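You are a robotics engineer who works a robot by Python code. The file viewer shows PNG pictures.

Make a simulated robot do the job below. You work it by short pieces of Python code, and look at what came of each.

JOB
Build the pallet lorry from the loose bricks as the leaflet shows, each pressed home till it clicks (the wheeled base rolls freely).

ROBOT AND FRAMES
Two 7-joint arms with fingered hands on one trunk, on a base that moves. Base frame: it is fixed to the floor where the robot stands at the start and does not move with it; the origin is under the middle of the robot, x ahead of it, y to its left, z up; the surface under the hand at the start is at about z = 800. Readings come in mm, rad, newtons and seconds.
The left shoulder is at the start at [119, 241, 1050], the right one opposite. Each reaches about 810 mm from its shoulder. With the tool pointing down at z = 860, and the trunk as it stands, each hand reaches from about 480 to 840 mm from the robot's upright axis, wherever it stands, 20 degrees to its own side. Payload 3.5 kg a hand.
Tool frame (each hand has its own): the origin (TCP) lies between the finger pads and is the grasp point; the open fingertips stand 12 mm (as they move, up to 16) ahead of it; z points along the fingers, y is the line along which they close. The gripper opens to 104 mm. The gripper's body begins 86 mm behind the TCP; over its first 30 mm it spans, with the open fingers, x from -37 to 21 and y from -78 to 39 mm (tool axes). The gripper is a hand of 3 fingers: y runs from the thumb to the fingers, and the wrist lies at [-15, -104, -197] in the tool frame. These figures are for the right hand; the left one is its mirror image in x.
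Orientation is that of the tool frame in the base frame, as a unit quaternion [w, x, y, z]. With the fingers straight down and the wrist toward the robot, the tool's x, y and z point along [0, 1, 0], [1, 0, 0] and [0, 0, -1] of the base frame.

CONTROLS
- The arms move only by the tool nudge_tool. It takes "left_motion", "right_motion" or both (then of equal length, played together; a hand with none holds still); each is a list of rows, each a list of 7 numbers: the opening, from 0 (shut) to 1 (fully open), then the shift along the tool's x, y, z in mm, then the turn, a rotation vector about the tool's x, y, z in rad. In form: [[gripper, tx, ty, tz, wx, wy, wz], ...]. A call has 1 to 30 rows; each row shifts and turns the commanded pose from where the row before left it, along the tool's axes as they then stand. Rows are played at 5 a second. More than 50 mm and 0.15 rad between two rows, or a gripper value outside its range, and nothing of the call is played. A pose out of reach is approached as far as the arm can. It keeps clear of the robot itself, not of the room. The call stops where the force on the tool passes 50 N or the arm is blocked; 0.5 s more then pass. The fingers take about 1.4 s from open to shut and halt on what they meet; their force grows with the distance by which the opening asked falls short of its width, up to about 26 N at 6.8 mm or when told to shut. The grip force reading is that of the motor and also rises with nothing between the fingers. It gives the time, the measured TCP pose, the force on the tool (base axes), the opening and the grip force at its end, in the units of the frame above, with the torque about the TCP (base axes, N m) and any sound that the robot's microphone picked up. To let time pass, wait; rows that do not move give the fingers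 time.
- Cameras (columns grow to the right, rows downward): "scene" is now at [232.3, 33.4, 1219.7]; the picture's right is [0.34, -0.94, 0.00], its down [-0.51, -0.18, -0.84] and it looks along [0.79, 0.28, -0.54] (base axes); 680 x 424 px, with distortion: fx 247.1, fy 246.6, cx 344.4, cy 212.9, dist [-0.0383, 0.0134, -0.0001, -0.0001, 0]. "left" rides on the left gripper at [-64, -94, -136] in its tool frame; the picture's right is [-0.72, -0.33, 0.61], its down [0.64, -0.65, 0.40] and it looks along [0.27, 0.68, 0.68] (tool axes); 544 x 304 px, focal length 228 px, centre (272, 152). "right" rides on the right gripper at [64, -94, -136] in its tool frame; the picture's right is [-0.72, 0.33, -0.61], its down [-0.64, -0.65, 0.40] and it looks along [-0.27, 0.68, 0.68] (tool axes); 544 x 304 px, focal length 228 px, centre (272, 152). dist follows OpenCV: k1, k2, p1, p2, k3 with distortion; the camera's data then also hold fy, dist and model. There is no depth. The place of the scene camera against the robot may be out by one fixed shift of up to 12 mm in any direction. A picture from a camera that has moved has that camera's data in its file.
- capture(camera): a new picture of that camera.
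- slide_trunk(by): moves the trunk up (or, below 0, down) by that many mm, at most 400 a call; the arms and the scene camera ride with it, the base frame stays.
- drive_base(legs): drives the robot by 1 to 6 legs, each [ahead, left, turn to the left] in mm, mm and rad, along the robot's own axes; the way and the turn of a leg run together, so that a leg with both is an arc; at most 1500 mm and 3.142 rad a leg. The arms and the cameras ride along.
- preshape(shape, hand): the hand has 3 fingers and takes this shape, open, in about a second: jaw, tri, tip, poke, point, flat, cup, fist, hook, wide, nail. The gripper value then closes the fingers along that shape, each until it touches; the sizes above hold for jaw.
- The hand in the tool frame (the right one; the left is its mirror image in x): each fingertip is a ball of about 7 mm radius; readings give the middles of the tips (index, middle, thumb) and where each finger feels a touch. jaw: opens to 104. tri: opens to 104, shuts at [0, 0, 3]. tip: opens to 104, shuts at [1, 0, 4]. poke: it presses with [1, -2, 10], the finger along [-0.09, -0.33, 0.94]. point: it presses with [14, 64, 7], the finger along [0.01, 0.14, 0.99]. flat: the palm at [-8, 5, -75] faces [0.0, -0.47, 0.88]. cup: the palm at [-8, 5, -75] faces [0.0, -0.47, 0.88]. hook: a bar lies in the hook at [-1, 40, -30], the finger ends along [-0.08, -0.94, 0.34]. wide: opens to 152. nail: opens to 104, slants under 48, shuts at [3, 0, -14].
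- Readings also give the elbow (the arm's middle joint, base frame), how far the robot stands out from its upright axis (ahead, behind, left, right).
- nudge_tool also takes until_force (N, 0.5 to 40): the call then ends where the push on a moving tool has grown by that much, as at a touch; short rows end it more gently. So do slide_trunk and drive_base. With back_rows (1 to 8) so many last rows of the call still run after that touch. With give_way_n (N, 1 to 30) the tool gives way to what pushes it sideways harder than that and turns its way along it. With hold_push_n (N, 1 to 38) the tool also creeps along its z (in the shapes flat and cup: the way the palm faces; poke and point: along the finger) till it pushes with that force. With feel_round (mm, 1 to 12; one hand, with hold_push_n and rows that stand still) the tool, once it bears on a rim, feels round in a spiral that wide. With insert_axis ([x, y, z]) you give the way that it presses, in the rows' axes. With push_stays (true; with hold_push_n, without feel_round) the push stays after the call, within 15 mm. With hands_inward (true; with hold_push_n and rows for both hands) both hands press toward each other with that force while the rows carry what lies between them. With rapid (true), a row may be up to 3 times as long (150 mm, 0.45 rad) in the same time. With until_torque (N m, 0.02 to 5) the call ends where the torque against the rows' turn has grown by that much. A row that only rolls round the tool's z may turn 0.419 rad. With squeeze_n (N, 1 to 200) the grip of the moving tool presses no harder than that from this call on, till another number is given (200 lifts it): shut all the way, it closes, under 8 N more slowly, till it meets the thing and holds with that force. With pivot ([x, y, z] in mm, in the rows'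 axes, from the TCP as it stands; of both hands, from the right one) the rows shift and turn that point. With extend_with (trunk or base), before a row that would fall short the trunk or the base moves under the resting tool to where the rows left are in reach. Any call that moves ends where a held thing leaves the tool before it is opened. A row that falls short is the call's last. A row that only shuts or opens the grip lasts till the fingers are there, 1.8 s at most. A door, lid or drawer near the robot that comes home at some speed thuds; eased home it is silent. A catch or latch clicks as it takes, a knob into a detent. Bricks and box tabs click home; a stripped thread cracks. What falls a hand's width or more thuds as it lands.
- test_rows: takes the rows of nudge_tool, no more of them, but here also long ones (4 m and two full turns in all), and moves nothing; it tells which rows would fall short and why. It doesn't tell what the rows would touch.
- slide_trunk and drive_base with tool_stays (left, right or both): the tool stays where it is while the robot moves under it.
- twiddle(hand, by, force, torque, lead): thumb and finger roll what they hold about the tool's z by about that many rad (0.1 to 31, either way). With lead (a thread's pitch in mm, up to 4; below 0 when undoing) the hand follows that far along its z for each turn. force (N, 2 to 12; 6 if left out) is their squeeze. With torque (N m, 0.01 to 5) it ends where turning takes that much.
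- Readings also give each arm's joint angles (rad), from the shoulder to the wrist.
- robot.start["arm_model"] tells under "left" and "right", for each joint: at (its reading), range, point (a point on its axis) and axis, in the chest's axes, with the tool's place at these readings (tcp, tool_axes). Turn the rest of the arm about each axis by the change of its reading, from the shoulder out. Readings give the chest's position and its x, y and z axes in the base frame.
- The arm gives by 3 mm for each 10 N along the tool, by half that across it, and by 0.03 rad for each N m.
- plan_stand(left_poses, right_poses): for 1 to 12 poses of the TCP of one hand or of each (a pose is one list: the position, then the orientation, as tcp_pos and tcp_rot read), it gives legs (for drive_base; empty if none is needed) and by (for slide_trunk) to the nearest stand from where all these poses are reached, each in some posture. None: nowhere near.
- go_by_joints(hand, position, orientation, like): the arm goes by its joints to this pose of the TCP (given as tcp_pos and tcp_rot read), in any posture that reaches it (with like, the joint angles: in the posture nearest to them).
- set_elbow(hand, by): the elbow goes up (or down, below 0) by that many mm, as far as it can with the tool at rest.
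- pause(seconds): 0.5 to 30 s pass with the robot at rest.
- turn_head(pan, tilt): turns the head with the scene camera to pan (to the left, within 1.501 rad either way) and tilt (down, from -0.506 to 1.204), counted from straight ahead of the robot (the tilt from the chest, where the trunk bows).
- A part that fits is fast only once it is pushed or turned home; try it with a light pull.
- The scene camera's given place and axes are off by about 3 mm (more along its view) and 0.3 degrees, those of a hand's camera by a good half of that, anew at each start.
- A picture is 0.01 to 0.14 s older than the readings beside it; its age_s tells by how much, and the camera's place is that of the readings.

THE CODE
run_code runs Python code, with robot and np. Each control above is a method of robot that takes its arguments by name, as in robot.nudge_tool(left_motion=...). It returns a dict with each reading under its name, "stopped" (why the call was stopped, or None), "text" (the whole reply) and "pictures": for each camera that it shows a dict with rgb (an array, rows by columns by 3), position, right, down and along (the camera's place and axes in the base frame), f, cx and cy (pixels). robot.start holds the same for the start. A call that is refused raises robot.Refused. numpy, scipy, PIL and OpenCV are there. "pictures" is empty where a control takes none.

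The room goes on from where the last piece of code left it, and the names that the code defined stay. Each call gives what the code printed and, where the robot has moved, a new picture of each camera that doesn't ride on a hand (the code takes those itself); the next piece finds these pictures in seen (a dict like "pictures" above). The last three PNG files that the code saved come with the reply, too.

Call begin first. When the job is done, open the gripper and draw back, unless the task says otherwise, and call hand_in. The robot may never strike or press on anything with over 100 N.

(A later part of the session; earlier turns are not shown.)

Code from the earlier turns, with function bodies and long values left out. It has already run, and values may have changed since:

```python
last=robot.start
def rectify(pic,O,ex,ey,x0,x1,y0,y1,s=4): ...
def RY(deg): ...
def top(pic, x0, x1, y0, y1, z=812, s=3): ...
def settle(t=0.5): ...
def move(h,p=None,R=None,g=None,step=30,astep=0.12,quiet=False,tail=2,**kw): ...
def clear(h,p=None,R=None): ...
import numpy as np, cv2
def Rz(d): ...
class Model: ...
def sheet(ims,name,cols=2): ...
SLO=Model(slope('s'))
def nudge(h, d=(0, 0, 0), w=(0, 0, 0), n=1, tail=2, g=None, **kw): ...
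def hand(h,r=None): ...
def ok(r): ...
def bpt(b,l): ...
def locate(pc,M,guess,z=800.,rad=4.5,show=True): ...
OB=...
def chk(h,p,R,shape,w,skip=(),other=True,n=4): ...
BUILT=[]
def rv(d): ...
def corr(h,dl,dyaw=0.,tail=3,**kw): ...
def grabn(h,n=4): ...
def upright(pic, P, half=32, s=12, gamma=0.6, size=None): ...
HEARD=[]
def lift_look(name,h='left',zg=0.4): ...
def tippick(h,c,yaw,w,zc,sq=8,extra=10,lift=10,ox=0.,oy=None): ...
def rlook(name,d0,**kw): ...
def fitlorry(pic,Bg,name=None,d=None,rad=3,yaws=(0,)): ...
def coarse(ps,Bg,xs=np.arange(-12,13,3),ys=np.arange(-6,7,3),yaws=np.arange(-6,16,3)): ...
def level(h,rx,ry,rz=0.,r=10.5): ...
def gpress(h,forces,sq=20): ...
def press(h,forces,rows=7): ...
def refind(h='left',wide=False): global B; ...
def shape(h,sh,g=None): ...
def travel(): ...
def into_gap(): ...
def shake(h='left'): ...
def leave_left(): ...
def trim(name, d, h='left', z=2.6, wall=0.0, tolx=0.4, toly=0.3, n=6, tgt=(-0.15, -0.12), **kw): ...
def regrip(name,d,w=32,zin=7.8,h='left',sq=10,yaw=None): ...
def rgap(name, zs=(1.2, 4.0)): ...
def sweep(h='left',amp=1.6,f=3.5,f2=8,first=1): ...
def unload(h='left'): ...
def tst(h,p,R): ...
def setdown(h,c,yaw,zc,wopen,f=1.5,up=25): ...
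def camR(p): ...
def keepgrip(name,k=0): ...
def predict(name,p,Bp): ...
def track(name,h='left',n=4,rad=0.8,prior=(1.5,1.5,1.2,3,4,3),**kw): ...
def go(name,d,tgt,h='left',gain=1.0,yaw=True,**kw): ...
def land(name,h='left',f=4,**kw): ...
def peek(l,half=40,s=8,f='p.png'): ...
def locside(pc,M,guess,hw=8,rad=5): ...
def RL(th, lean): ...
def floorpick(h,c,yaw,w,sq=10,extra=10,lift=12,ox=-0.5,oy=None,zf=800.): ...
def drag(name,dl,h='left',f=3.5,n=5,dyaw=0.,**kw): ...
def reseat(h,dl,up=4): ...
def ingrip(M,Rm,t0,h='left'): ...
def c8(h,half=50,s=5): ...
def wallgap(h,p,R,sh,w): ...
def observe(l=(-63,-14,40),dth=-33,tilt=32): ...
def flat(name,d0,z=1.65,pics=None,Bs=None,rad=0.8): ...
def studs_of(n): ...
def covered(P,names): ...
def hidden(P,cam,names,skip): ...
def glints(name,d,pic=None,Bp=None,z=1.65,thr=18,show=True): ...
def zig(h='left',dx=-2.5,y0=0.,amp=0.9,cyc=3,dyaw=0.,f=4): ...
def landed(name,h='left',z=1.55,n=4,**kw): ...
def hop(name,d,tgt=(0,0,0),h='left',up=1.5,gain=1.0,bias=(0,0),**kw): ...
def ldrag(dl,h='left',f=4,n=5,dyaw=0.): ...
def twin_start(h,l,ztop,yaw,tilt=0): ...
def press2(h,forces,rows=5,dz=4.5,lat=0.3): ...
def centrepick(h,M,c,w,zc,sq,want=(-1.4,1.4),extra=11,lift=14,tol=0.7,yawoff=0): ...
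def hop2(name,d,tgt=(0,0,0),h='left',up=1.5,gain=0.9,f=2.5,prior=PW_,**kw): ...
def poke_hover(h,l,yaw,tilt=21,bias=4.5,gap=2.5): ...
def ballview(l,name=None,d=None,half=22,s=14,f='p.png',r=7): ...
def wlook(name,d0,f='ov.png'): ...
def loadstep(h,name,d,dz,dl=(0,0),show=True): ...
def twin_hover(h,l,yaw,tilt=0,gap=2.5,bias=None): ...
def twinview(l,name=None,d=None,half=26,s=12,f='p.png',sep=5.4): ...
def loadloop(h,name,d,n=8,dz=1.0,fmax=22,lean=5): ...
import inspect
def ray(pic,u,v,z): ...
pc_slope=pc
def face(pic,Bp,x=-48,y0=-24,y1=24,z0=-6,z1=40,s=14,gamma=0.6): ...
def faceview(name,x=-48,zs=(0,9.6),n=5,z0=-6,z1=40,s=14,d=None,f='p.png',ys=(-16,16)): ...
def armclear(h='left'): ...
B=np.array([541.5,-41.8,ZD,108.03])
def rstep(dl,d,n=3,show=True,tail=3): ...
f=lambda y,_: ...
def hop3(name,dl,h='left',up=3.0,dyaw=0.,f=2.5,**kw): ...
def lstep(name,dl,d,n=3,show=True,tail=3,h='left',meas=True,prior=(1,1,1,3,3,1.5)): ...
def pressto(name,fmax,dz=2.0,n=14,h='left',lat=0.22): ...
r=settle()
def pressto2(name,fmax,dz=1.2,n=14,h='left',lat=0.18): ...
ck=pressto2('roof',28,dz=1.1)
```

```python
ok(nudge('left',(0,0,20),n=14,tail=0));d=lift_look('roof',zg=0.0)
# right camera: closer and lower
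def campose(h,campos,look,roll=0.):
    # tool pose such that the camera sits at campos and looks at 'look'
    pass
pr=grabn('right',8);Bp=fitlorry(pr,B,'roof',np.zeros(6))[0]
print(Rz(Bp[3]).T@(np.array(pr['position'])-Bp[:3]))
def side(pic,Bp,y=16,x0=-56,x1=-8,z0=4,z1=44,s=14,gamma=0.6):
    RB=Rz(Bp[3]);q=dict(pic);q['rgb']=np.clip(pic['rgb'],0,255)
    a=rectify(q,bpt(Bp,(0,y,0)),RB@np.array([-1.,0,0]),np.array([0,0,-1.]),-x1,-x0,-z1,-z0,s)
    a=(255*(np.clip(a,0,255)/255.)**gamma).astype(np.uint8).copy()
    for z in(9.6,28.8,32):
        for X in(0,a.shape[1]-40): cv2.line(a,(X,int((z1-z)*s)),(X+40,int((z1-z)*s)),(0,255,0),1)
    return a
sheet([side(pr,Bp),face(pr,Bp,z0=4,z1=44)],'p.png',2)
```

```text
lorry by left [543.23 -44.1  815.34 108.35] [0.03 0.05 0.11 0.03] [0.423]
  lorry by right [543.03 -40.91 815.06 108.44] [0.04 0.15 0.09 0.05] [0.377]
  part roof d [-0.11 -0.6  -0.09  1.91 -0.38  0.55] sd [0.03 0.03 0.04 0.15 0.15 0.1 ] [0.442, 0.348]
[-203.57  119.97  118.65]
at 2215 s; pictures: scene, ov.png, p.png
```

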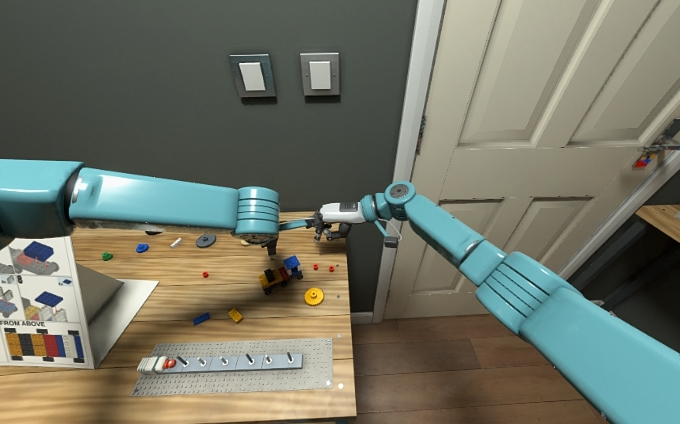

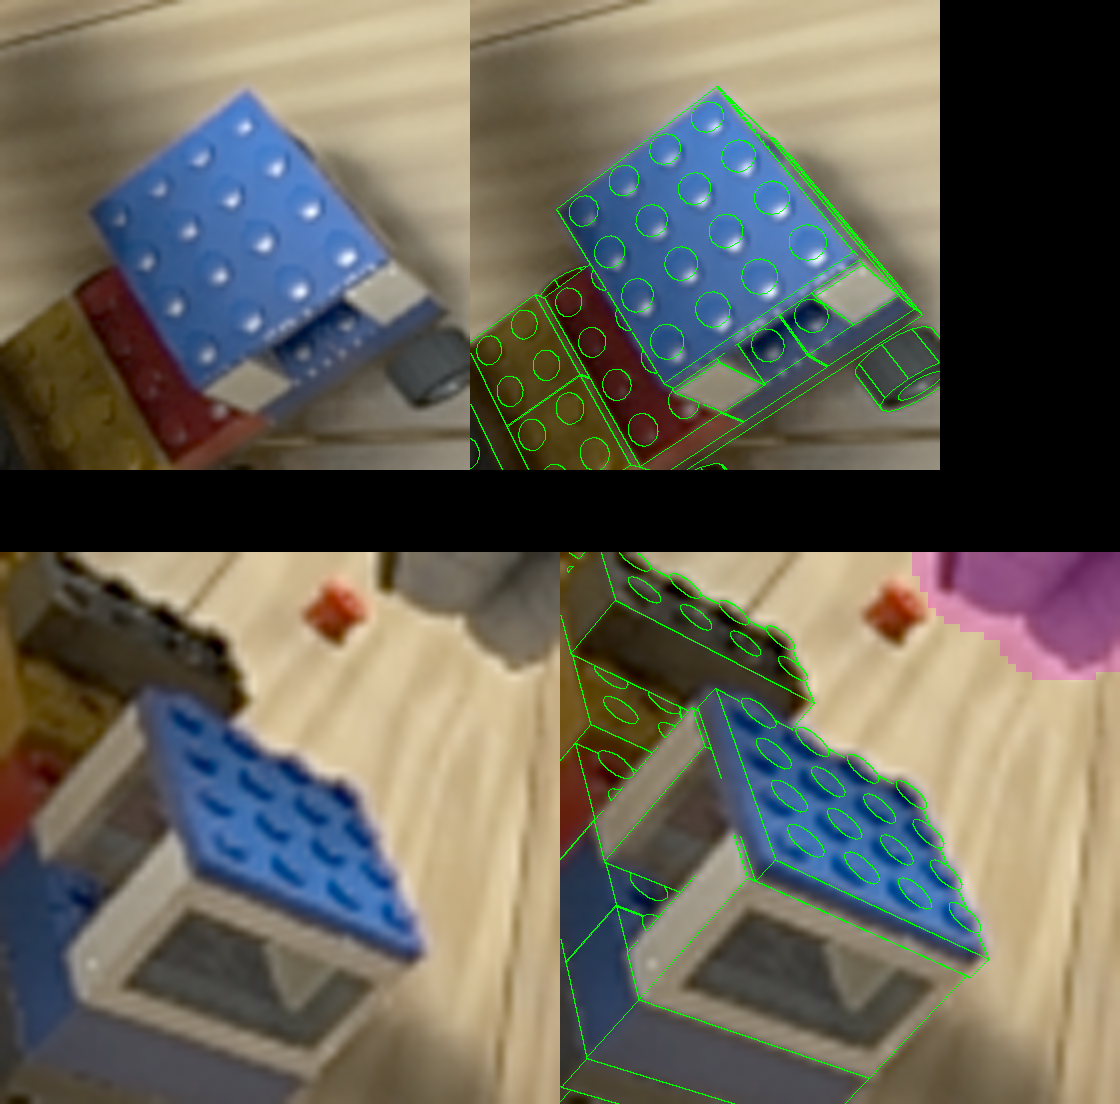

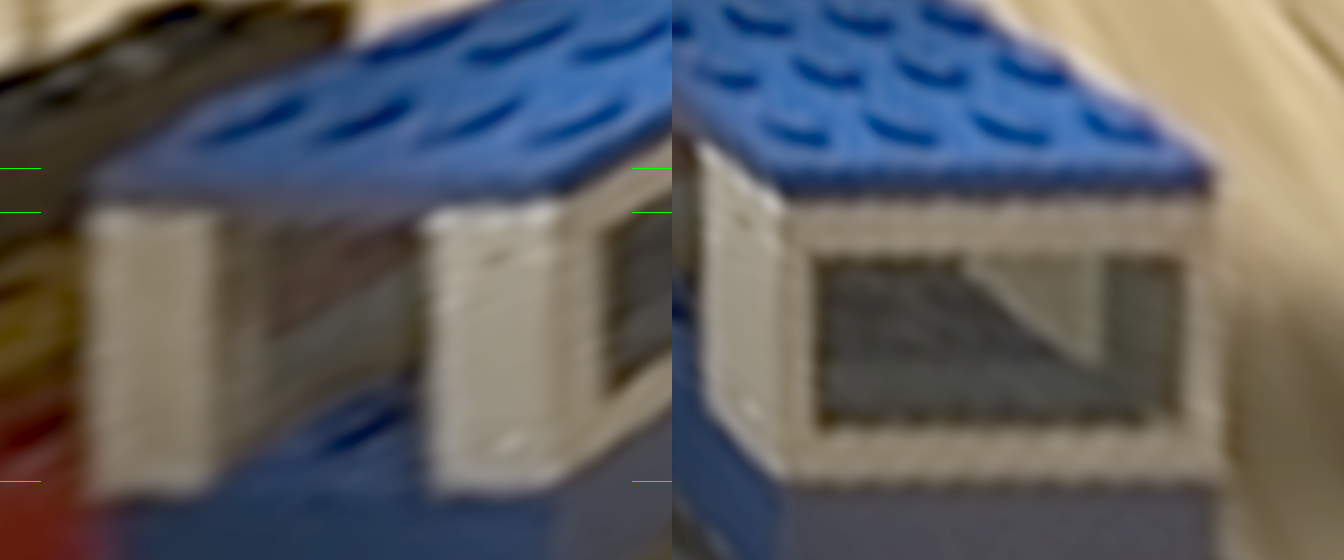

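```python
twin_hover('left',(-32.5,-3.0,32+1.7),B[3]-80,tilt=-2,gap=2.0)
r=nudge('left',(0,0,-8),n=12,tail=0,until_force=1.8);print(r['left_tcp_pos'],r['stopped'] is not None);r=settle();print(r['left_mean force'])
ck=pressto2('roof',9,dz=1.5);print(ck)
twinview((-32,-3,32+0.5+7),'roof',np.zeros(6))
```

```text
chk left [(52.8, 'otherhand'), (61.9, 'ygear'), (62.0, 'bush1'), (91.9, 'bush2')]
[556.0, -73.7, 863.2] [556.13 -72.79 863.99]
  tips [[-2.3, 1.6, 3.7], [8.6, -4.1, -47.8], [2.2, -8.3, 3.6]] touch None w 0.0 gf 6.1
[557.2, -73.4, 861.2] True
[-0.19, -0.16, 0.55]
L [557.3, -73.4, 861.1] [-0.   0.   2.4] [-1.8, 2.4, 3.8] [2.2, -8.3, 3.6] None gf 5.9 None
L [557.2, -73.4, 861.1] [ 0.2 -0.7  6.3] [-1.8, 2.4, 3.8] [2.2, -8.3, 3.6] [[-3.3, 4.2, 9.1], None, None] gf 5.8 None
L [557.6, -73.0, 861.1] [0.1 0.6 7.6] [-2.1, 0.9, 2.5] [3.3, -6.8, 4.3] None gf 5.4 None
L [556.1, -73.4, 860.4] [0.1 1.8 9.9] [-2.1, 0.9, 2.5] [3.0, -8.1, 4.9] [None, None, [0.7, -7.5, 9.3]] gf 6.2 None
stop
False
left [542.2  -42.83 815.75 108.26]
  picture right = [-0.69 -0.72  0.  ]
right [540.83 -40.03 815.81 108.43]
  picture right = [-0.58 -0.81  0.  ]
at 2230 s; pictures: scene, p.png
```

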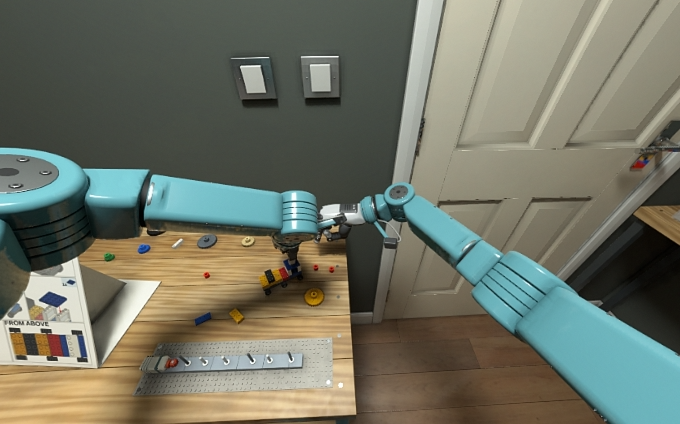

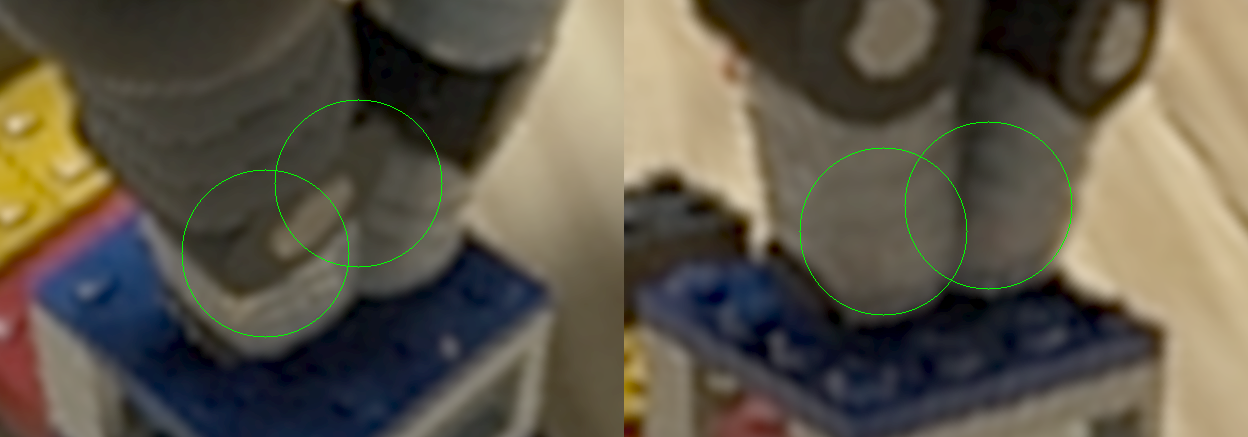

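```python
ok(nudge('left',(0,0,8),n=6,tail=0));ok(nudge('left',(0,0,18),n=2,tail=1))
shape('left','tip');r=nudge('left',g=0,tail=6,squeeze_n=6);hand('left')
refind('left')
twin_hover('left',(-32.0,-3.0,32+1.7),B[3]-80,tilt=-2,gap=2.0)
r=nudge('left',(0,0,-8),n=12,tail=0,until_force=1.8);print(r['left_tcp_pos'],r['stopped'] is not None);r=settle();print(r['left_mean force'])
ck=pressto2('roof',9,dz=1.5);print(ck)
twinview((-32,-3,32+0.5+7),'roof',np.zeros(6))
```

```text
tips [[-2.7, 3.0, 4.4], [9.4, -2.8, -58.5], [0.6, -5.5, 2.3]] touch None w 0.0 gf 5.7
lorry [542.78 -43.4  815.55 108.39] [0.497]
chk left [(53.1, 'otherhand'), (61.2, 'ygear'), (63.5, 'bush1'), (93.6, 'bush2')]
[555.0, -70.8, 864.4] [554.27 -70.82 864.02]
  tips [[-2.7, 3.0, 4.4], [9.0, -1.9, -59.0], [0.6, -5.5, 2.3]] touch None w 0.0 gf 6.1
[554.7, -71.5, 860.3] True
[-0.36, 0.1, 0.68]
L [555.0, -71.7, 860.1] [0.1 0.3 3.7] [-2.0, 3.3, 3.7] [0.1, -7.3, 3.6] None gf 5.5 None
L [554.7, -71.5, 860.0] [ 0.2 -1.2  7.3] [-2.4, 2.1, 4.5] [1.2, -7.6, 3.0] None gf 6.0 None
L [555.1, -71.7, 859.1] [0.  0.5 9.8] [-2.4, 2.1, 4.5] [1.2, -7.6, 3.0] None gf 6.1 None
stop
False
left [543.36 -43.66 815.27 108.11]
  picture right = [-0.71 -0.7   0.  ]
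right [541.34 -41.02 815.59 108.42]
  picture right = [-0.58 -0.81  0.  ]
at 2250 s; pictures: scene, p.png
```

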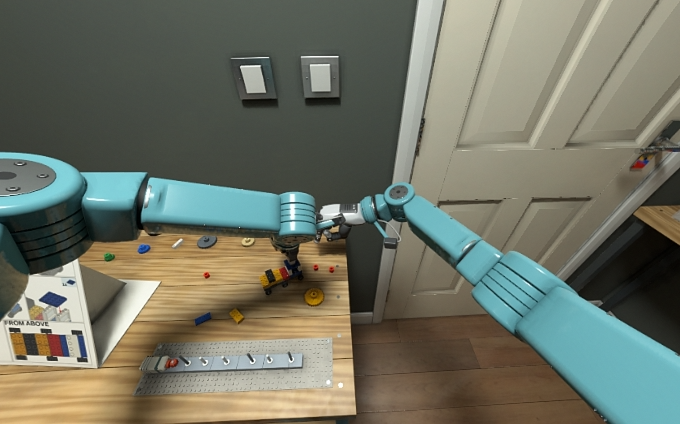

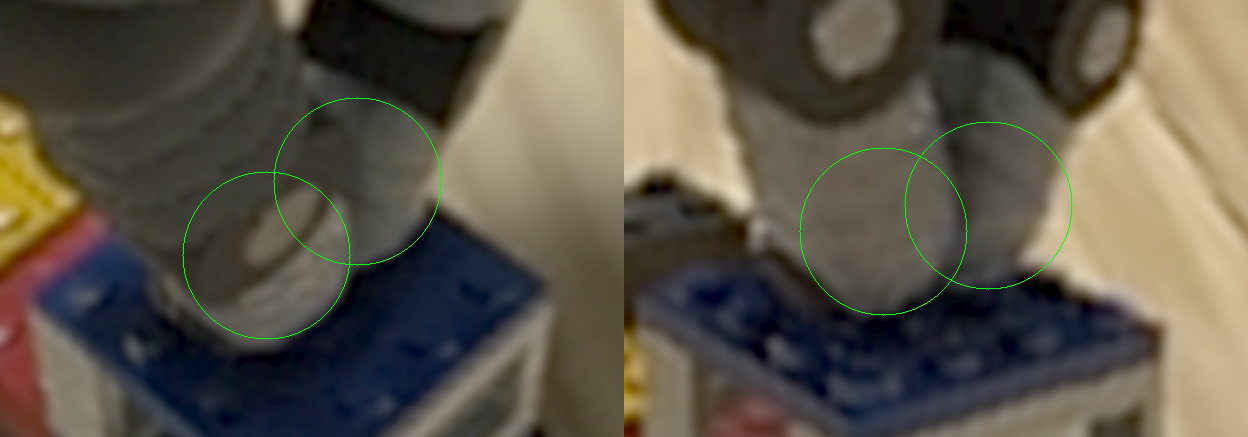

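```python
ck=pressto2('roof',41,dz=1.6,n=18,lat=0.16);print(ck)
```

```text
L [555.1, -71.5, 859.1] [-0.   0.1 11.8] [-2.4, 2.1, 4.5] [1.2, -7.6, 3.0] None gf 5.6 None
L [555.2, -72.0, 859.1] [ 0.   0.1 13.5] [-2.4, 2.1, 4.5] [1.2, -7.6, 3.0] None gf 6.0 None
L [555.6, -73.1, 860.3] [ 0.1  0.7 17.1] [-2.4, 2.1, 4.5] [1.2, -7.6, 3.0] [[-3.2, 2.2, 8.3], None, [-1.4, -6.8, 7.5]] gf 6.2 None
L [555.7, -73.4, 860.3] [-0.   1.2 18.9] [-2.4, 2.1, 4.5] [1.2, -7.6, 3.0] [[-2.9, 1.7, 7.8], None, [-2.0, -8.5, 9.5]] gf 5.6 None
L [556.4, -74.1, 859.0] [ 0.1  1.3 22.6] [-2.4, 2.1, 4.5] [1.2, -7.6, 3.0] [[-2.8, 1.8, 7.5], None, [-2.4, -8.5, 8.9]] gf 6.3 None
L [556.1, -73.6, 858.5] [-0.   0.8 23.6] [-2.0, 1.0, 3.1] [0.2, -7.8, 1.9] [None, None, [-2.1, -7.9, 10.3]] gf 6.2 None
L [556.4, -73.9, 858.5] [ 0.   2.4 26.4] [-2.8, 1.3, 3.3] [-0.1, -7.4, 2.6] [None, None, [-3.3, -9.4, 8.7]] gf 6.1 None
L [556.4, -74.2, 858.5] [-0.   1.8 29.6] [-2.8, 1.3, 3.3] [-0.1, -7.4, 2.6] [None, None, [-2.9, -9.1, 9.0]] gf 6.1 None
L [555.7, -75.3, 858.8] [-0.   0.6 32.8] [-2.8, 1.3, 3.3] [-0.3, -8.5, 1.8] [None, None, [-3.2, -8.5, 8.9]] gf 5.7 None
L [555.8, -75.2, 858.8] [-0.1  2.5 34.8] [-2.8, 1.3, 3.3] [-0.3, -8.5, 1.8] [None, None, [-3.3, -8.6, 8.7]] gf 6.4 None
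L [555.3, -75.2, 858.7] [ 0.2  1.9 38.4] [-3.1, 1.9, 3.1] [0.1, -6.7, 1.3] [None, None, [-2.7, -8.8, 8.7]] gf 6.7 None
L [555.8, -75.7, 858.8] [ 0.1  1.4 40.5] [-2.2, 2.0, 2.9] [0.9, -8.6, 1.7] [[-2.9, 1.9, 6.3], None, [-1.6, -8.4, 8.5]] gf 5.9 None
L [556.1, -76.3, 859.4] [-0.2  3.  44. ] [-3.0, 1.0, 3.9] [-1.6, -7.8, 1.9] [None, None, [-2.3, -8.7, 8.5]] gf 6.3 None
stop
False
at 2269 s; pictures: scene
```

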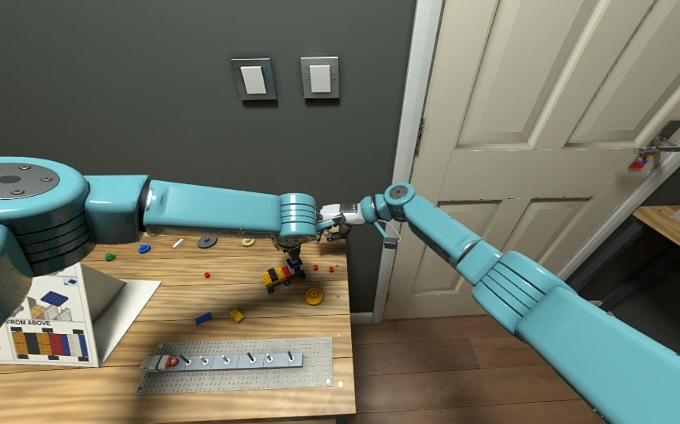

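```python
ok(nudge('left',(0,0,26),n=18,tail=0));ok(nudge('left',(0,0,22),n=2,tail=1))
shape('left','tip',44/104)
refind('left')
c=bpt(B,(-32,0,30.2));tippick('left',c,B[3]-90,32,c[2],sq=6,extra=11,lift=0,ox=-1.4)
pr0=grabn('right',4);pl0=grabn('left',3)
sheet([upright(pl0,bpt(B,(-30,0,22)),half=40,s=8),upright(pr0,bpt(B,(-25,0,14)),half=45,s=8)],'p.png',1)
```

```text
lorry [541.55 -44.05 817.52 108.34] [0.595]
at [550.0, -73.2, 849.9] want [550.13 -73.45 849.9 ]
shut [550.2, -73.2, 849.4] [0.2, 0.0, 0.1] None
  tips [[0.2, 18.8, 3.5], [8.6, -4.4, -56.6], [0.4, -23.6, 3.9]] touch [[-0.2, 15.6, 3.8], None, [-0.2, -17.0, 2.4]] w 28.9 gf 6.0
at 2283 s; pictures: scene, p.png
```

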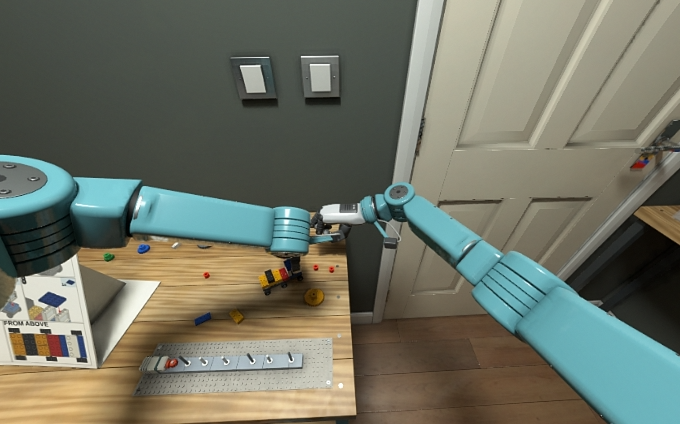

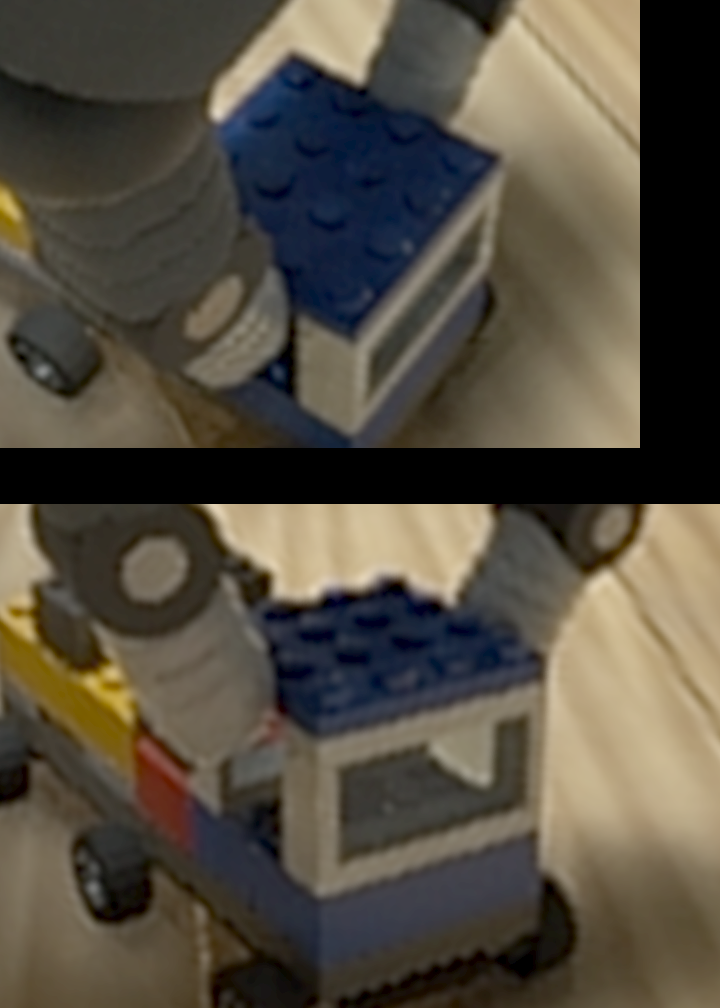

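```python
r=nudge('left',(0,0,6),n=6,tail=3);print(r['left_tcp_pos'],r['left_mean force']);hand('left')
pr1=grabn('right',4)
sheet([upright(pr0,bpt(B,(-25,0,12)),half=50,s=7),upright(pr1,bpt(B,(-25,0,12)),half=50,s=7)],'p.png',2)
r=nudge('left',(0,0,-7),n=9,tail=0,until_force=1.5);print(r['left_tcp_pos'],r['stopped'] is not None);r=settle();print(r['left_mean force'])
```

```text
[550.7, -75.2, 856.6] [-0.23, 0.17, -0.15]
  tips [[0.2, 18.8, 3.5], [8.9, -2.9, -57.4], [0.4, -23.6, 3.9]] touch [[0.3, 14.7, 4.5], None, [0.4, -17.4, 3.0]] w 28.9 gf 6.1
[549.8, -72.9, 849.8] True
[0.29, 0.01, 0.86]
at 2288 s; pictures: scene, p.png
```

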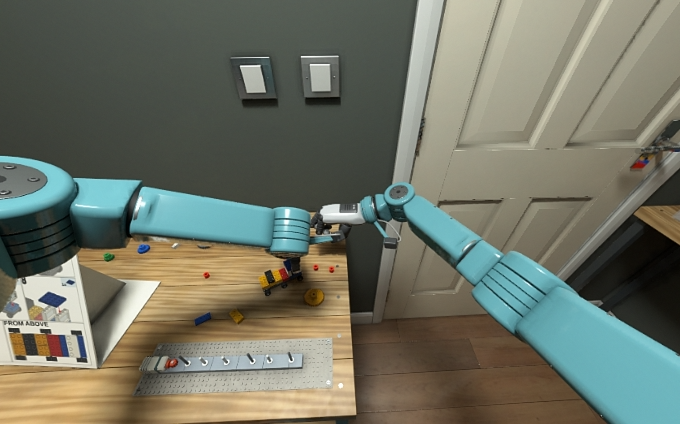

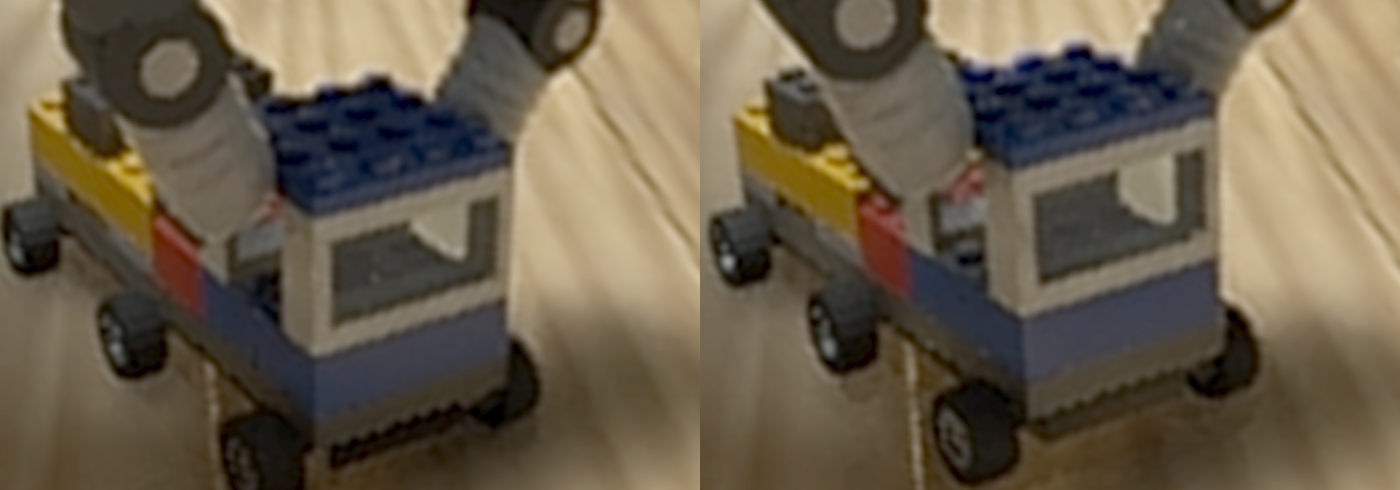

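```python
def cap(c):
    r=robot.capture(camera=c)
    if 'heard' in r['text']: print('   !!! (capture)',r['text']);HEARD.append((last['t'],r['text']))
    return r['pictures'][c]
r=nudge('left',(0,0,0),g=46/104,tail=2);hand('left')
ok(nudge('left',(0,0,14),n=4,tail=0));ok(nudge('left',(0,0,25),n=2,tail=1))
BUILT.append('roof');refind('left')
sl,ov=locate(pc_slope,SLO,[723,249,148],rad=4)
sheet([ov],'ov.png',1)
OB['slope']=(sl[0],sl[1],sl[2],16,8,11.3)
for th in(58,45,70):
    P=(sl[0],sl[1],812);tst('left',P,RY(th));clear('left',P,RY(th));chk('left',P,RY(th),'tip',28,skip=('slope',))
```

```text
tips [[0.7, 29.8, 3.8], [9.0, -3.7, -47.1], [0.9, -31.5, 2.8]] touch None w 45.8 gf 0.1
lorry [539.85 -43.56 815.12 107.38] [0.465]
loc [722.89 247.67 148.74] [0.03 0.03 0.13] [0.51]
left [723. 248. 812.] every row is in reach | left fingertips at the last pose, as now bent (base frame): [[740.0, 274.0, 809.0], [714.0, 250.0, 860.0], [708.0, 223.0, 810.0]]
left (wall,leaflet) {'tcp': (142, 273), 'wrist': (196, 152), 'cam': (119, 248), 'fore': (279, 97), 'elbow': (446, 213)}
chk left [(21.0, 'ggear'), (34.8, 'kgear'), (35.0, 'bgear'), (70.9, 'beam')]
left [723. 248. 812.] every row is in reach | left fingertips at the last pose, as now bent (base frame): [[745.0, 270.0, 809.0], [715.0, 252.0, 860.0], [702.0, 227.0, 810.0]]
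left (wall,leaflet) {'tcp': (142, 273), 'wrist': (215, 130), 'cam': (144, 229), 'fore': (292, 84), 'elbow': (446, 213)}
chk left [(25.3, 'ggear'), (31.9, 'kgear'), (38.3, 'bgear'), (65.7, 'beam')]
left [723. 248. 812.] left hand would fall short: row 8 (row 8: the arm is stretched; short by 17.0 mm and 0.035 rad; the last pose is in reach with the trunk moved by -100.0 mm; with extend_with the robot looks for a place from which the rows are in reach) | left fingertips at the l
left (wall,leaflet) {'tcp': (142, 273), 'wrist': (176, 172), 'cam': (96, 264), 'fore': (266, 108), 'elbow': (446, 213)}
chk left [(18.3, 'ggear'), (31.3, 'bgear'), (39.4, 'kgear'), (73.5, 'beam')]
at 2292 s; pictures: scene, ov.png
```

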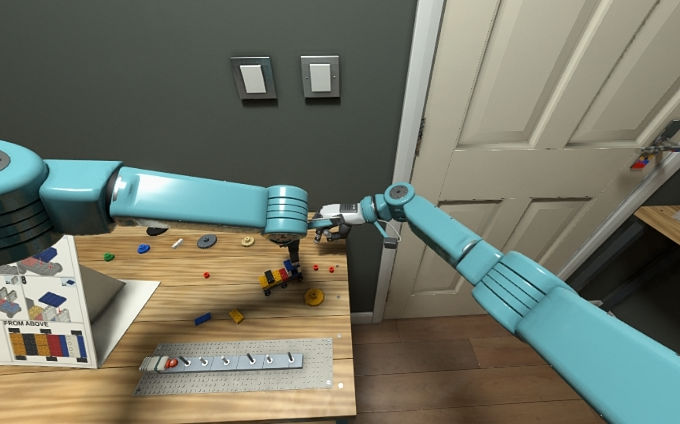

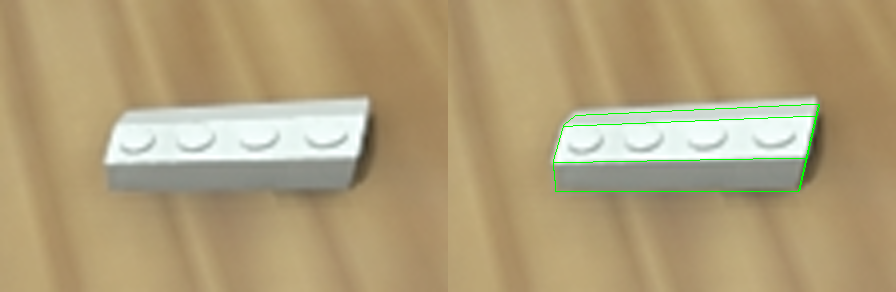

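```python
nudge('left',g=30/104,tail=3)
ok(move('left',(600,60,900),RY(58),quiet=True));armclear()
ok(move('left',(680,160,880),RY(58),quiet=True));armclear()
ok(move('left',(705,220,865),RY(58),quiet=True,step=15));armclear()
ok(move('left',(712,240,850),RY(58),quiet=True,step=10,tail=3));armclear()
pc=grabn('left',3)
x,ov=locate(pc,SLO,sl,rad=4)
sheet([ov,np.clip(pc['rgb'],0,255).astype(np.uint8)],'ov.png',1)
```

```text
forearm-leaflet 189 elbow [ 392.5  210.6 1184.1] wrist [ 533.  -17. 1099.] joints [1.833, 0.466, -1.944, 1.471, 1.168, -1.628, 2.208]
  forearm-leaflet 130 elbow [ 392.5  225.1 1159.1] wrist [ 614.   78. 1077.] joints [1.77, 0.515, -1.976, 1.089, 1.133, -1.389, 1.866]
  forearm-leaflet 89 elbow [ 387.3  235.9 1148.5] wrist [ 635.  140. 1062.] joints [1.737, 0.553, -2.004, 0.92, 1.155, -1.255, 1.714]
  forearm-leaflet 77 elbow [ 387.1  228.8 1133.8] wrist [ 645.  158. 1047.] joints [1.684, 0.538, -1.984, 0.805, 1.162, -1.183, 1.651]
loc [723.88 249.19 149.46] [0.12 0.08 0.46] [0.605]
at 2300 s; pictures: scene, ov.png
```

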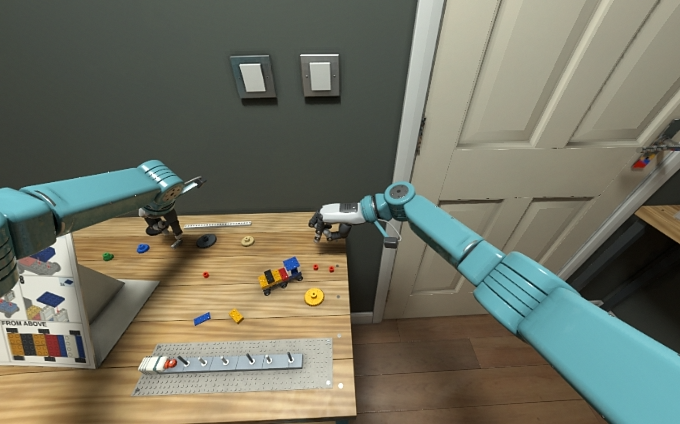

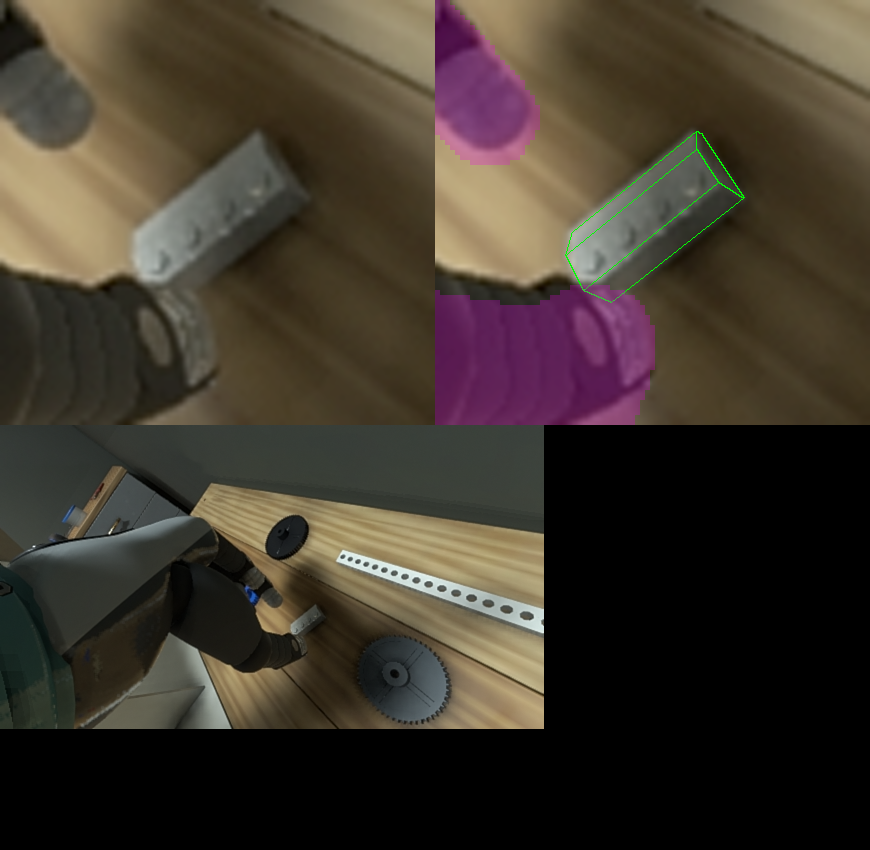

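```python
sl=x.copy();th=sl[2]-90;R=RY(th);c=sl[:2]-(R@np.array([0,1.0,0]))[:2]
tst('left',(c[0],c[1],810),R)
r=floorpick('left',c,th,16,sq=6,extra=11,lift=9,ox=-1.4);armclear()
settle(1.5);hand('left')
sheet([c8('left')],'ov.png',1)
```

```text
left [723. 248. 810.] every row is in reach | left fingertips at the last pose, as now bent (base frame): [[733.0, 267.0, 806.0], [712.0, 249.0, 858.0], [710.0, 229.0, 807.0]]
floor [723.4, 247.8, 812.9] True want [721.61 248.09 811.8 ]
  tips [[0.1, 21.0, 4.1], [8.6, -2.9, -47.2], [0.6, -22.5, 2.9]] touch [None, None, [-3.7, -25.3, 11.8]] w 27.5 gf 0.1
shut [723.4, 249.1, 813.3] [0.9, 0.6, 1.2] None
  tips [[-1.3, 9.8, 4.2], [8.2, -2.5, -48.9], [0.3, -12.0, 2.0]] touch [[-1.4, 5.7, 7.5], None, [-0.1, -6.3, 2.9]] w 12.1 gf 4.6
lift [722.4, 247.8, 821.3] None
  tips [[-1.3, 6.0, 3.6], [8.3, -2.9, -55.0], [-0.4, -8.8, 2.2]] touch [[-1.9, 0.6, 6.1], None, [-1.2, -4.7, 6.2]] w 6.5 gf 4.9
  forearm-leaflet 87 elbow [ 391.   192.9 1103. ] wrist [ 655.  165. 1018.] joints [1.566, 0.415, -1.948, 0.508, 1.192, -1.105, 1.545]
  tips [[-2.2, 5.1, 2.9], [8.3, -2.9, -55.0], [-0.5, -8.4, 3.0]] touch [[-1.3, 0.9, 7.3], None, [-0.9, -3.0, 5.8]] w 6.6 gf 4.7
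at 2310 s; pictures: scene, ov.png
```

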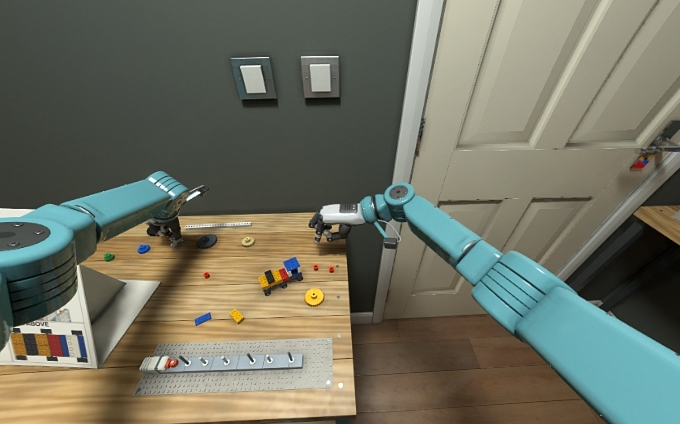

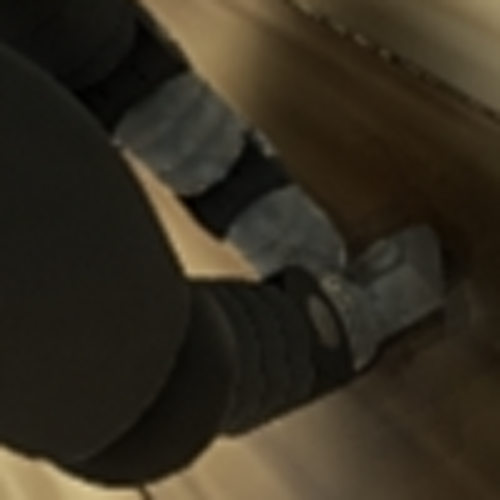

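```python
pl=grabn('left',5);pr=grabn('right',4);P=np.r_[sl[:2],808]
sheet([upright(pl,P,half=32,s=11,gamma=0.5),upright(pr,P,half=50,s=7,gamma=0.6)],'p.png',2)
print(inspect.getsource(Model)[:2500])
```

```text
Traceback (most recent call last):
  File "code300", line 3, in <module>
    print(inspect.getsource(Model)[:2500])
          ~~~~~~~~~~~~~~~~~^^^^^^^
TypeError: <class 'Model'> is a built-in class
at 2310 s; pictures: p.png
```

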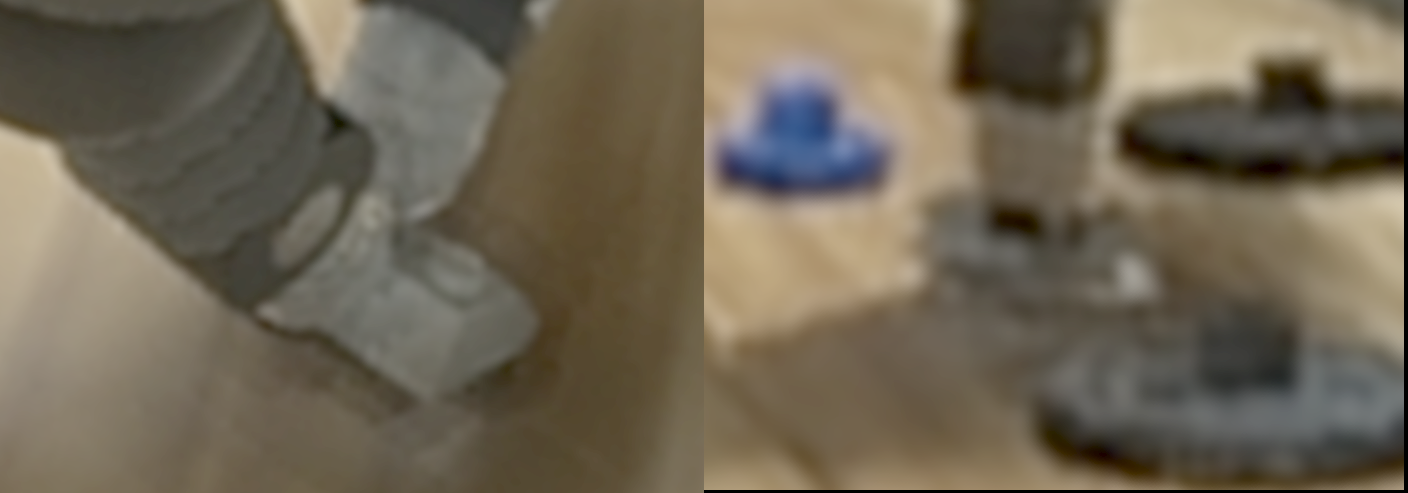

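```python
r=nudge('left',(0,0,-8),n=10,tail=0,until_force=1.5);print(r['left_tcp_pos'],r['stopped'] is not None);hand('left')
r=nudge('left',(0,0,0),g=28/104,tail=3);hand('left')
ok(nudge('left',(0,0,14),n=3,tail=0));ok(move('left',(712,240,848),RY(58),quiet=True,step=10,tail=3));armclear()
pc=grabn('left',3)
x,ov=locate(pc,SLO,sl,rad=4.5)
sheet([ov],'ov.png',1)
```

```text
[723.2, 247.8, 818.9] True
  tips [[-2.3, 4.5, 3.8], [7.7, -3.3, -55.9], [-0.4, -7.3, 2.3]] touch None w 4.7 gf 4.7
  tips [[-0.9, 21.8, 3.8], [8.7, -3.8, -47.0], [0.8, -21.9, 2.6]] touch None w 28.8 gf 0.1
  forearm-leaflet 76 elbow [ 389.7  225.4 1130.1] wrist [ 645.  162. 1046.] joints [1.656, 0.525, -1.951, 0.763, 1.148, -1.185, 1.62]
loc [727.41 250.14 138.71] [0.11 0.1  0.48] [0.574]
at 2314 s; pictures: scene, ov.png
```

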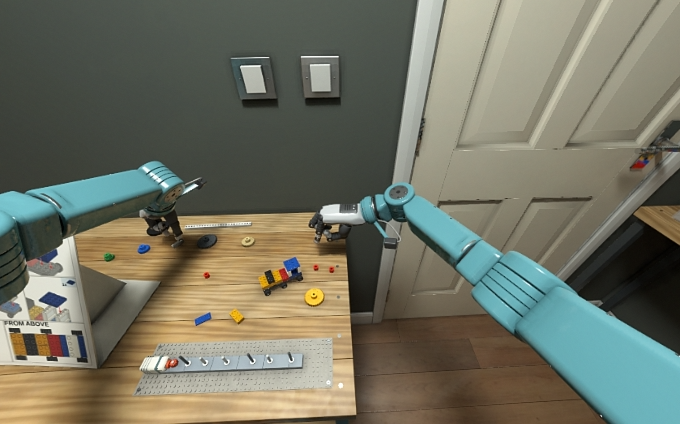

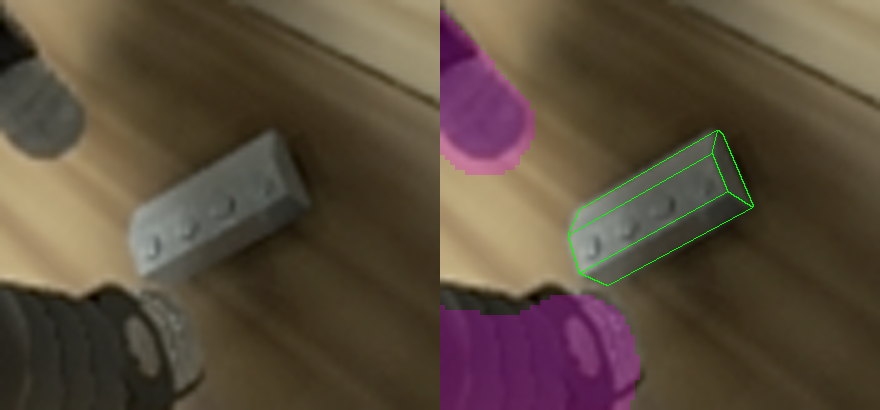

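```python
sl=x.copy()
WP=[(727,250,49),(690,238,52),(655,215,56),(640,175,56),(636,130,48),(612,95,25),(575,80,-10)]
for a,b,t in WP:
    print((a,b,t),end=' ');chk('left',(a,b,813),RY(t),'tip',14,skip=('slope',),n=3);clear('left',(a,b,813),RY(t))
    print('    brick clearance',sorted((round(float(np.hypot(a-o[0],b-o[1])-max(o[3],o[4])-18)),k) for k,o in OB.items() if k not in('slope','beam','motor'))[:2])
sc=cap('scene');sheet([np.clip(top(pc_slope,540,760,40,300,z=800,s=3),0,255).astype(np.uint8),np.clip(top(sc,540,760,40,300,z=800,s=3),0,255).astype(np.uint8)],'p.png',2)
```

```text
(727, 250, 49) chk left [(31.2, 'ggear'), (34.7, 'kgear'), (36.7, 'bgear')]
left (wall,leaflet) {'tcp': (138, 276), 'wrist': (205, 138), 'cam': (133, 236), 'fore': (293, 69), 'elbow': (467, 176)}
    brick clearance [(41, 'ggear'), (49, 'bgear')]
(690, 238, 52) chk left [(22.7, 'ggear'), (45.5, 'bgear'), (71.1, 'kgear')]
left (wall,leaflet) {'tcp': (173, 247), 'wrist': (236, 128), 'cam': (161, 222), 'fore': (313, 79), 'elbow': (467, 176)}
    brick clearance [(32, 'ggear'), (64, 'bgear')]
(655, 215, 56) chk left [(35.0, 'ggear'), (53.3, 'bush3'), (75.9, 'bgear')]
left (wall,leaflet) {'tcp': (203, 221), 'wrist': (260, 140), 'cam': (184, 222), 'fore': (329, 100), 'elbow': (467, 176)}
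    brick clearance [(33, 'ggear'), (70, 'bush3')]
(640, 175, 56) chk left [(22.2, 'bush3'), (27.8, 'ggear'), (91.0, 'beige')]
left (wall,leaflet) {'tcp': (212, 225), 'wrist': (268, 174), 'cam': (192, 247), 'fore': (335, 129), 'elbow': (467, 176)}
    brick clearance [(31, 'ggear'), (32, 'bush3')]
(636, 130, 48) chk left [(23.8, 'bush3'), (29.0, 'ggear'), (62.8, 'beige')]
left (wall,leaflet) {'tcp': (208, 248), 'wrist': (277, 206), 'cam': (205, 278), 'fore': (340, 153), 'elbow': (467, 176)}
    brick clearance [(20, 'bush3'), (41, 'ggear')]
(612, 95, 25) chk left [(36.7, 'bush3'), (49.1, 'beige'), (53.9, 'ggear')]
left (wall,leaflet) {'tcp': (226, 257), 'wrist': (320, 205), 'cam': (267, 282), 'fore': (369, 162), 'elbow': (467, 176)}
    brick clearance [(27, 'bush3'), (58, 'beige')]
(575, 80, -10) chk left [(51.6, 'bush3'), (63.7, 'y24'), (66.1, 'bplate')]
left (wall,leaflet) {'tcp': (260, 251), 'wrist': (364, 164), 'cam': (354, 246), 'fore': (398, 146), 'elbow': (467, 176)}
    brick clearance [(42, 'bush3'), (62, 'base')]
at 2314 s; pictures: p.png
```

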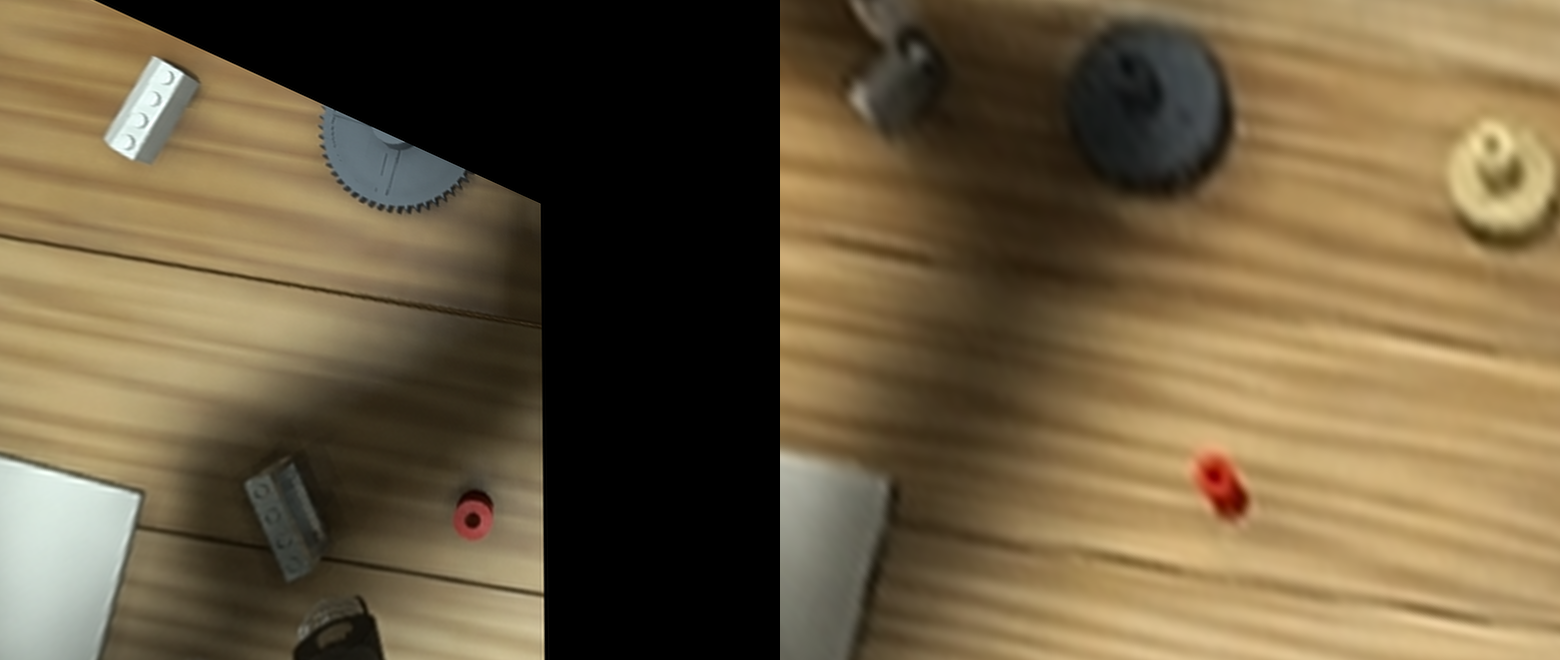

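```python
th=54;R=RY(th);c=sl[:2]-(R@np.array([0,1.0,0]))[:2]
r=floorpick('left',c,th,16,sq=3,extra=11,lift=0,ox=-1.4);armclear()
zf=last['left_tcp_pos'][2]
def slide(a,b,t,z):
    r=move('left',(a,b,z),RY(t),step=5,astep=0.05,quiet=True,until_force=4);print(r['left_tcp_pos'],r['left_mean force'] if 'left_mean force' in r else r['left_ft_force'],r['stopped'] is not None);hand('left');return r
r=slide(700,241,55,zf+0.5);armclear()
sheet([c8('left')],'ov.png',1)
```

```text
floor [724.9, 247.6, 812.0] True want [725.04 249.26 811.8 ]
  tips [[0.5, 20.4, 4.3], [8.7, -3.8, -47.0], [0.8, -21.9, 2.6]] touch [[-2.2, 23.1, 13.7], None, None] w 27.2 gf 0.1
shut [724.8, 247.9, 812.5] [0.6, 0.2, 2.0] None
  tips [[-1.4, 10.0, 5.0], [8.8, -2.9, -51.0], [-0.5, -13.5, 2.5]] touch [[-1.0, 6.0, 8.4], None, [-0.8, -7.9, 3.4]] w 5.8 gf 3.3
  forearm-leaflet 80 elbow [ 387.8  200.4 1099.6] wrist [ 651.  173. 1010.] joints [1.541, 0.433, -1.904, 0.51, 1.164, -1.038, 1.457]
[701.6, 241.1, 814.7] [1.48, 0.84, 2.9] False
  tips [[-1.5, 8.7, 5.1], [8.8, -4.1, -52.3], [-0.5, -11.9, 3.7]] touch [[0.4, 5.2, 8.0], None, [-0.3, -6.2, 4.0]] w 3.3 gf 2.6
  forearm-leaflet 72 elbow [ 379.7  239.5 1119.1] wrist [ 629.  163. 1011.] joints [1.597, 0.567, -1.944, 0.843, 1.073, -1.131, 1.676]
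at 2323 s; pictures: scene, ov.png
```

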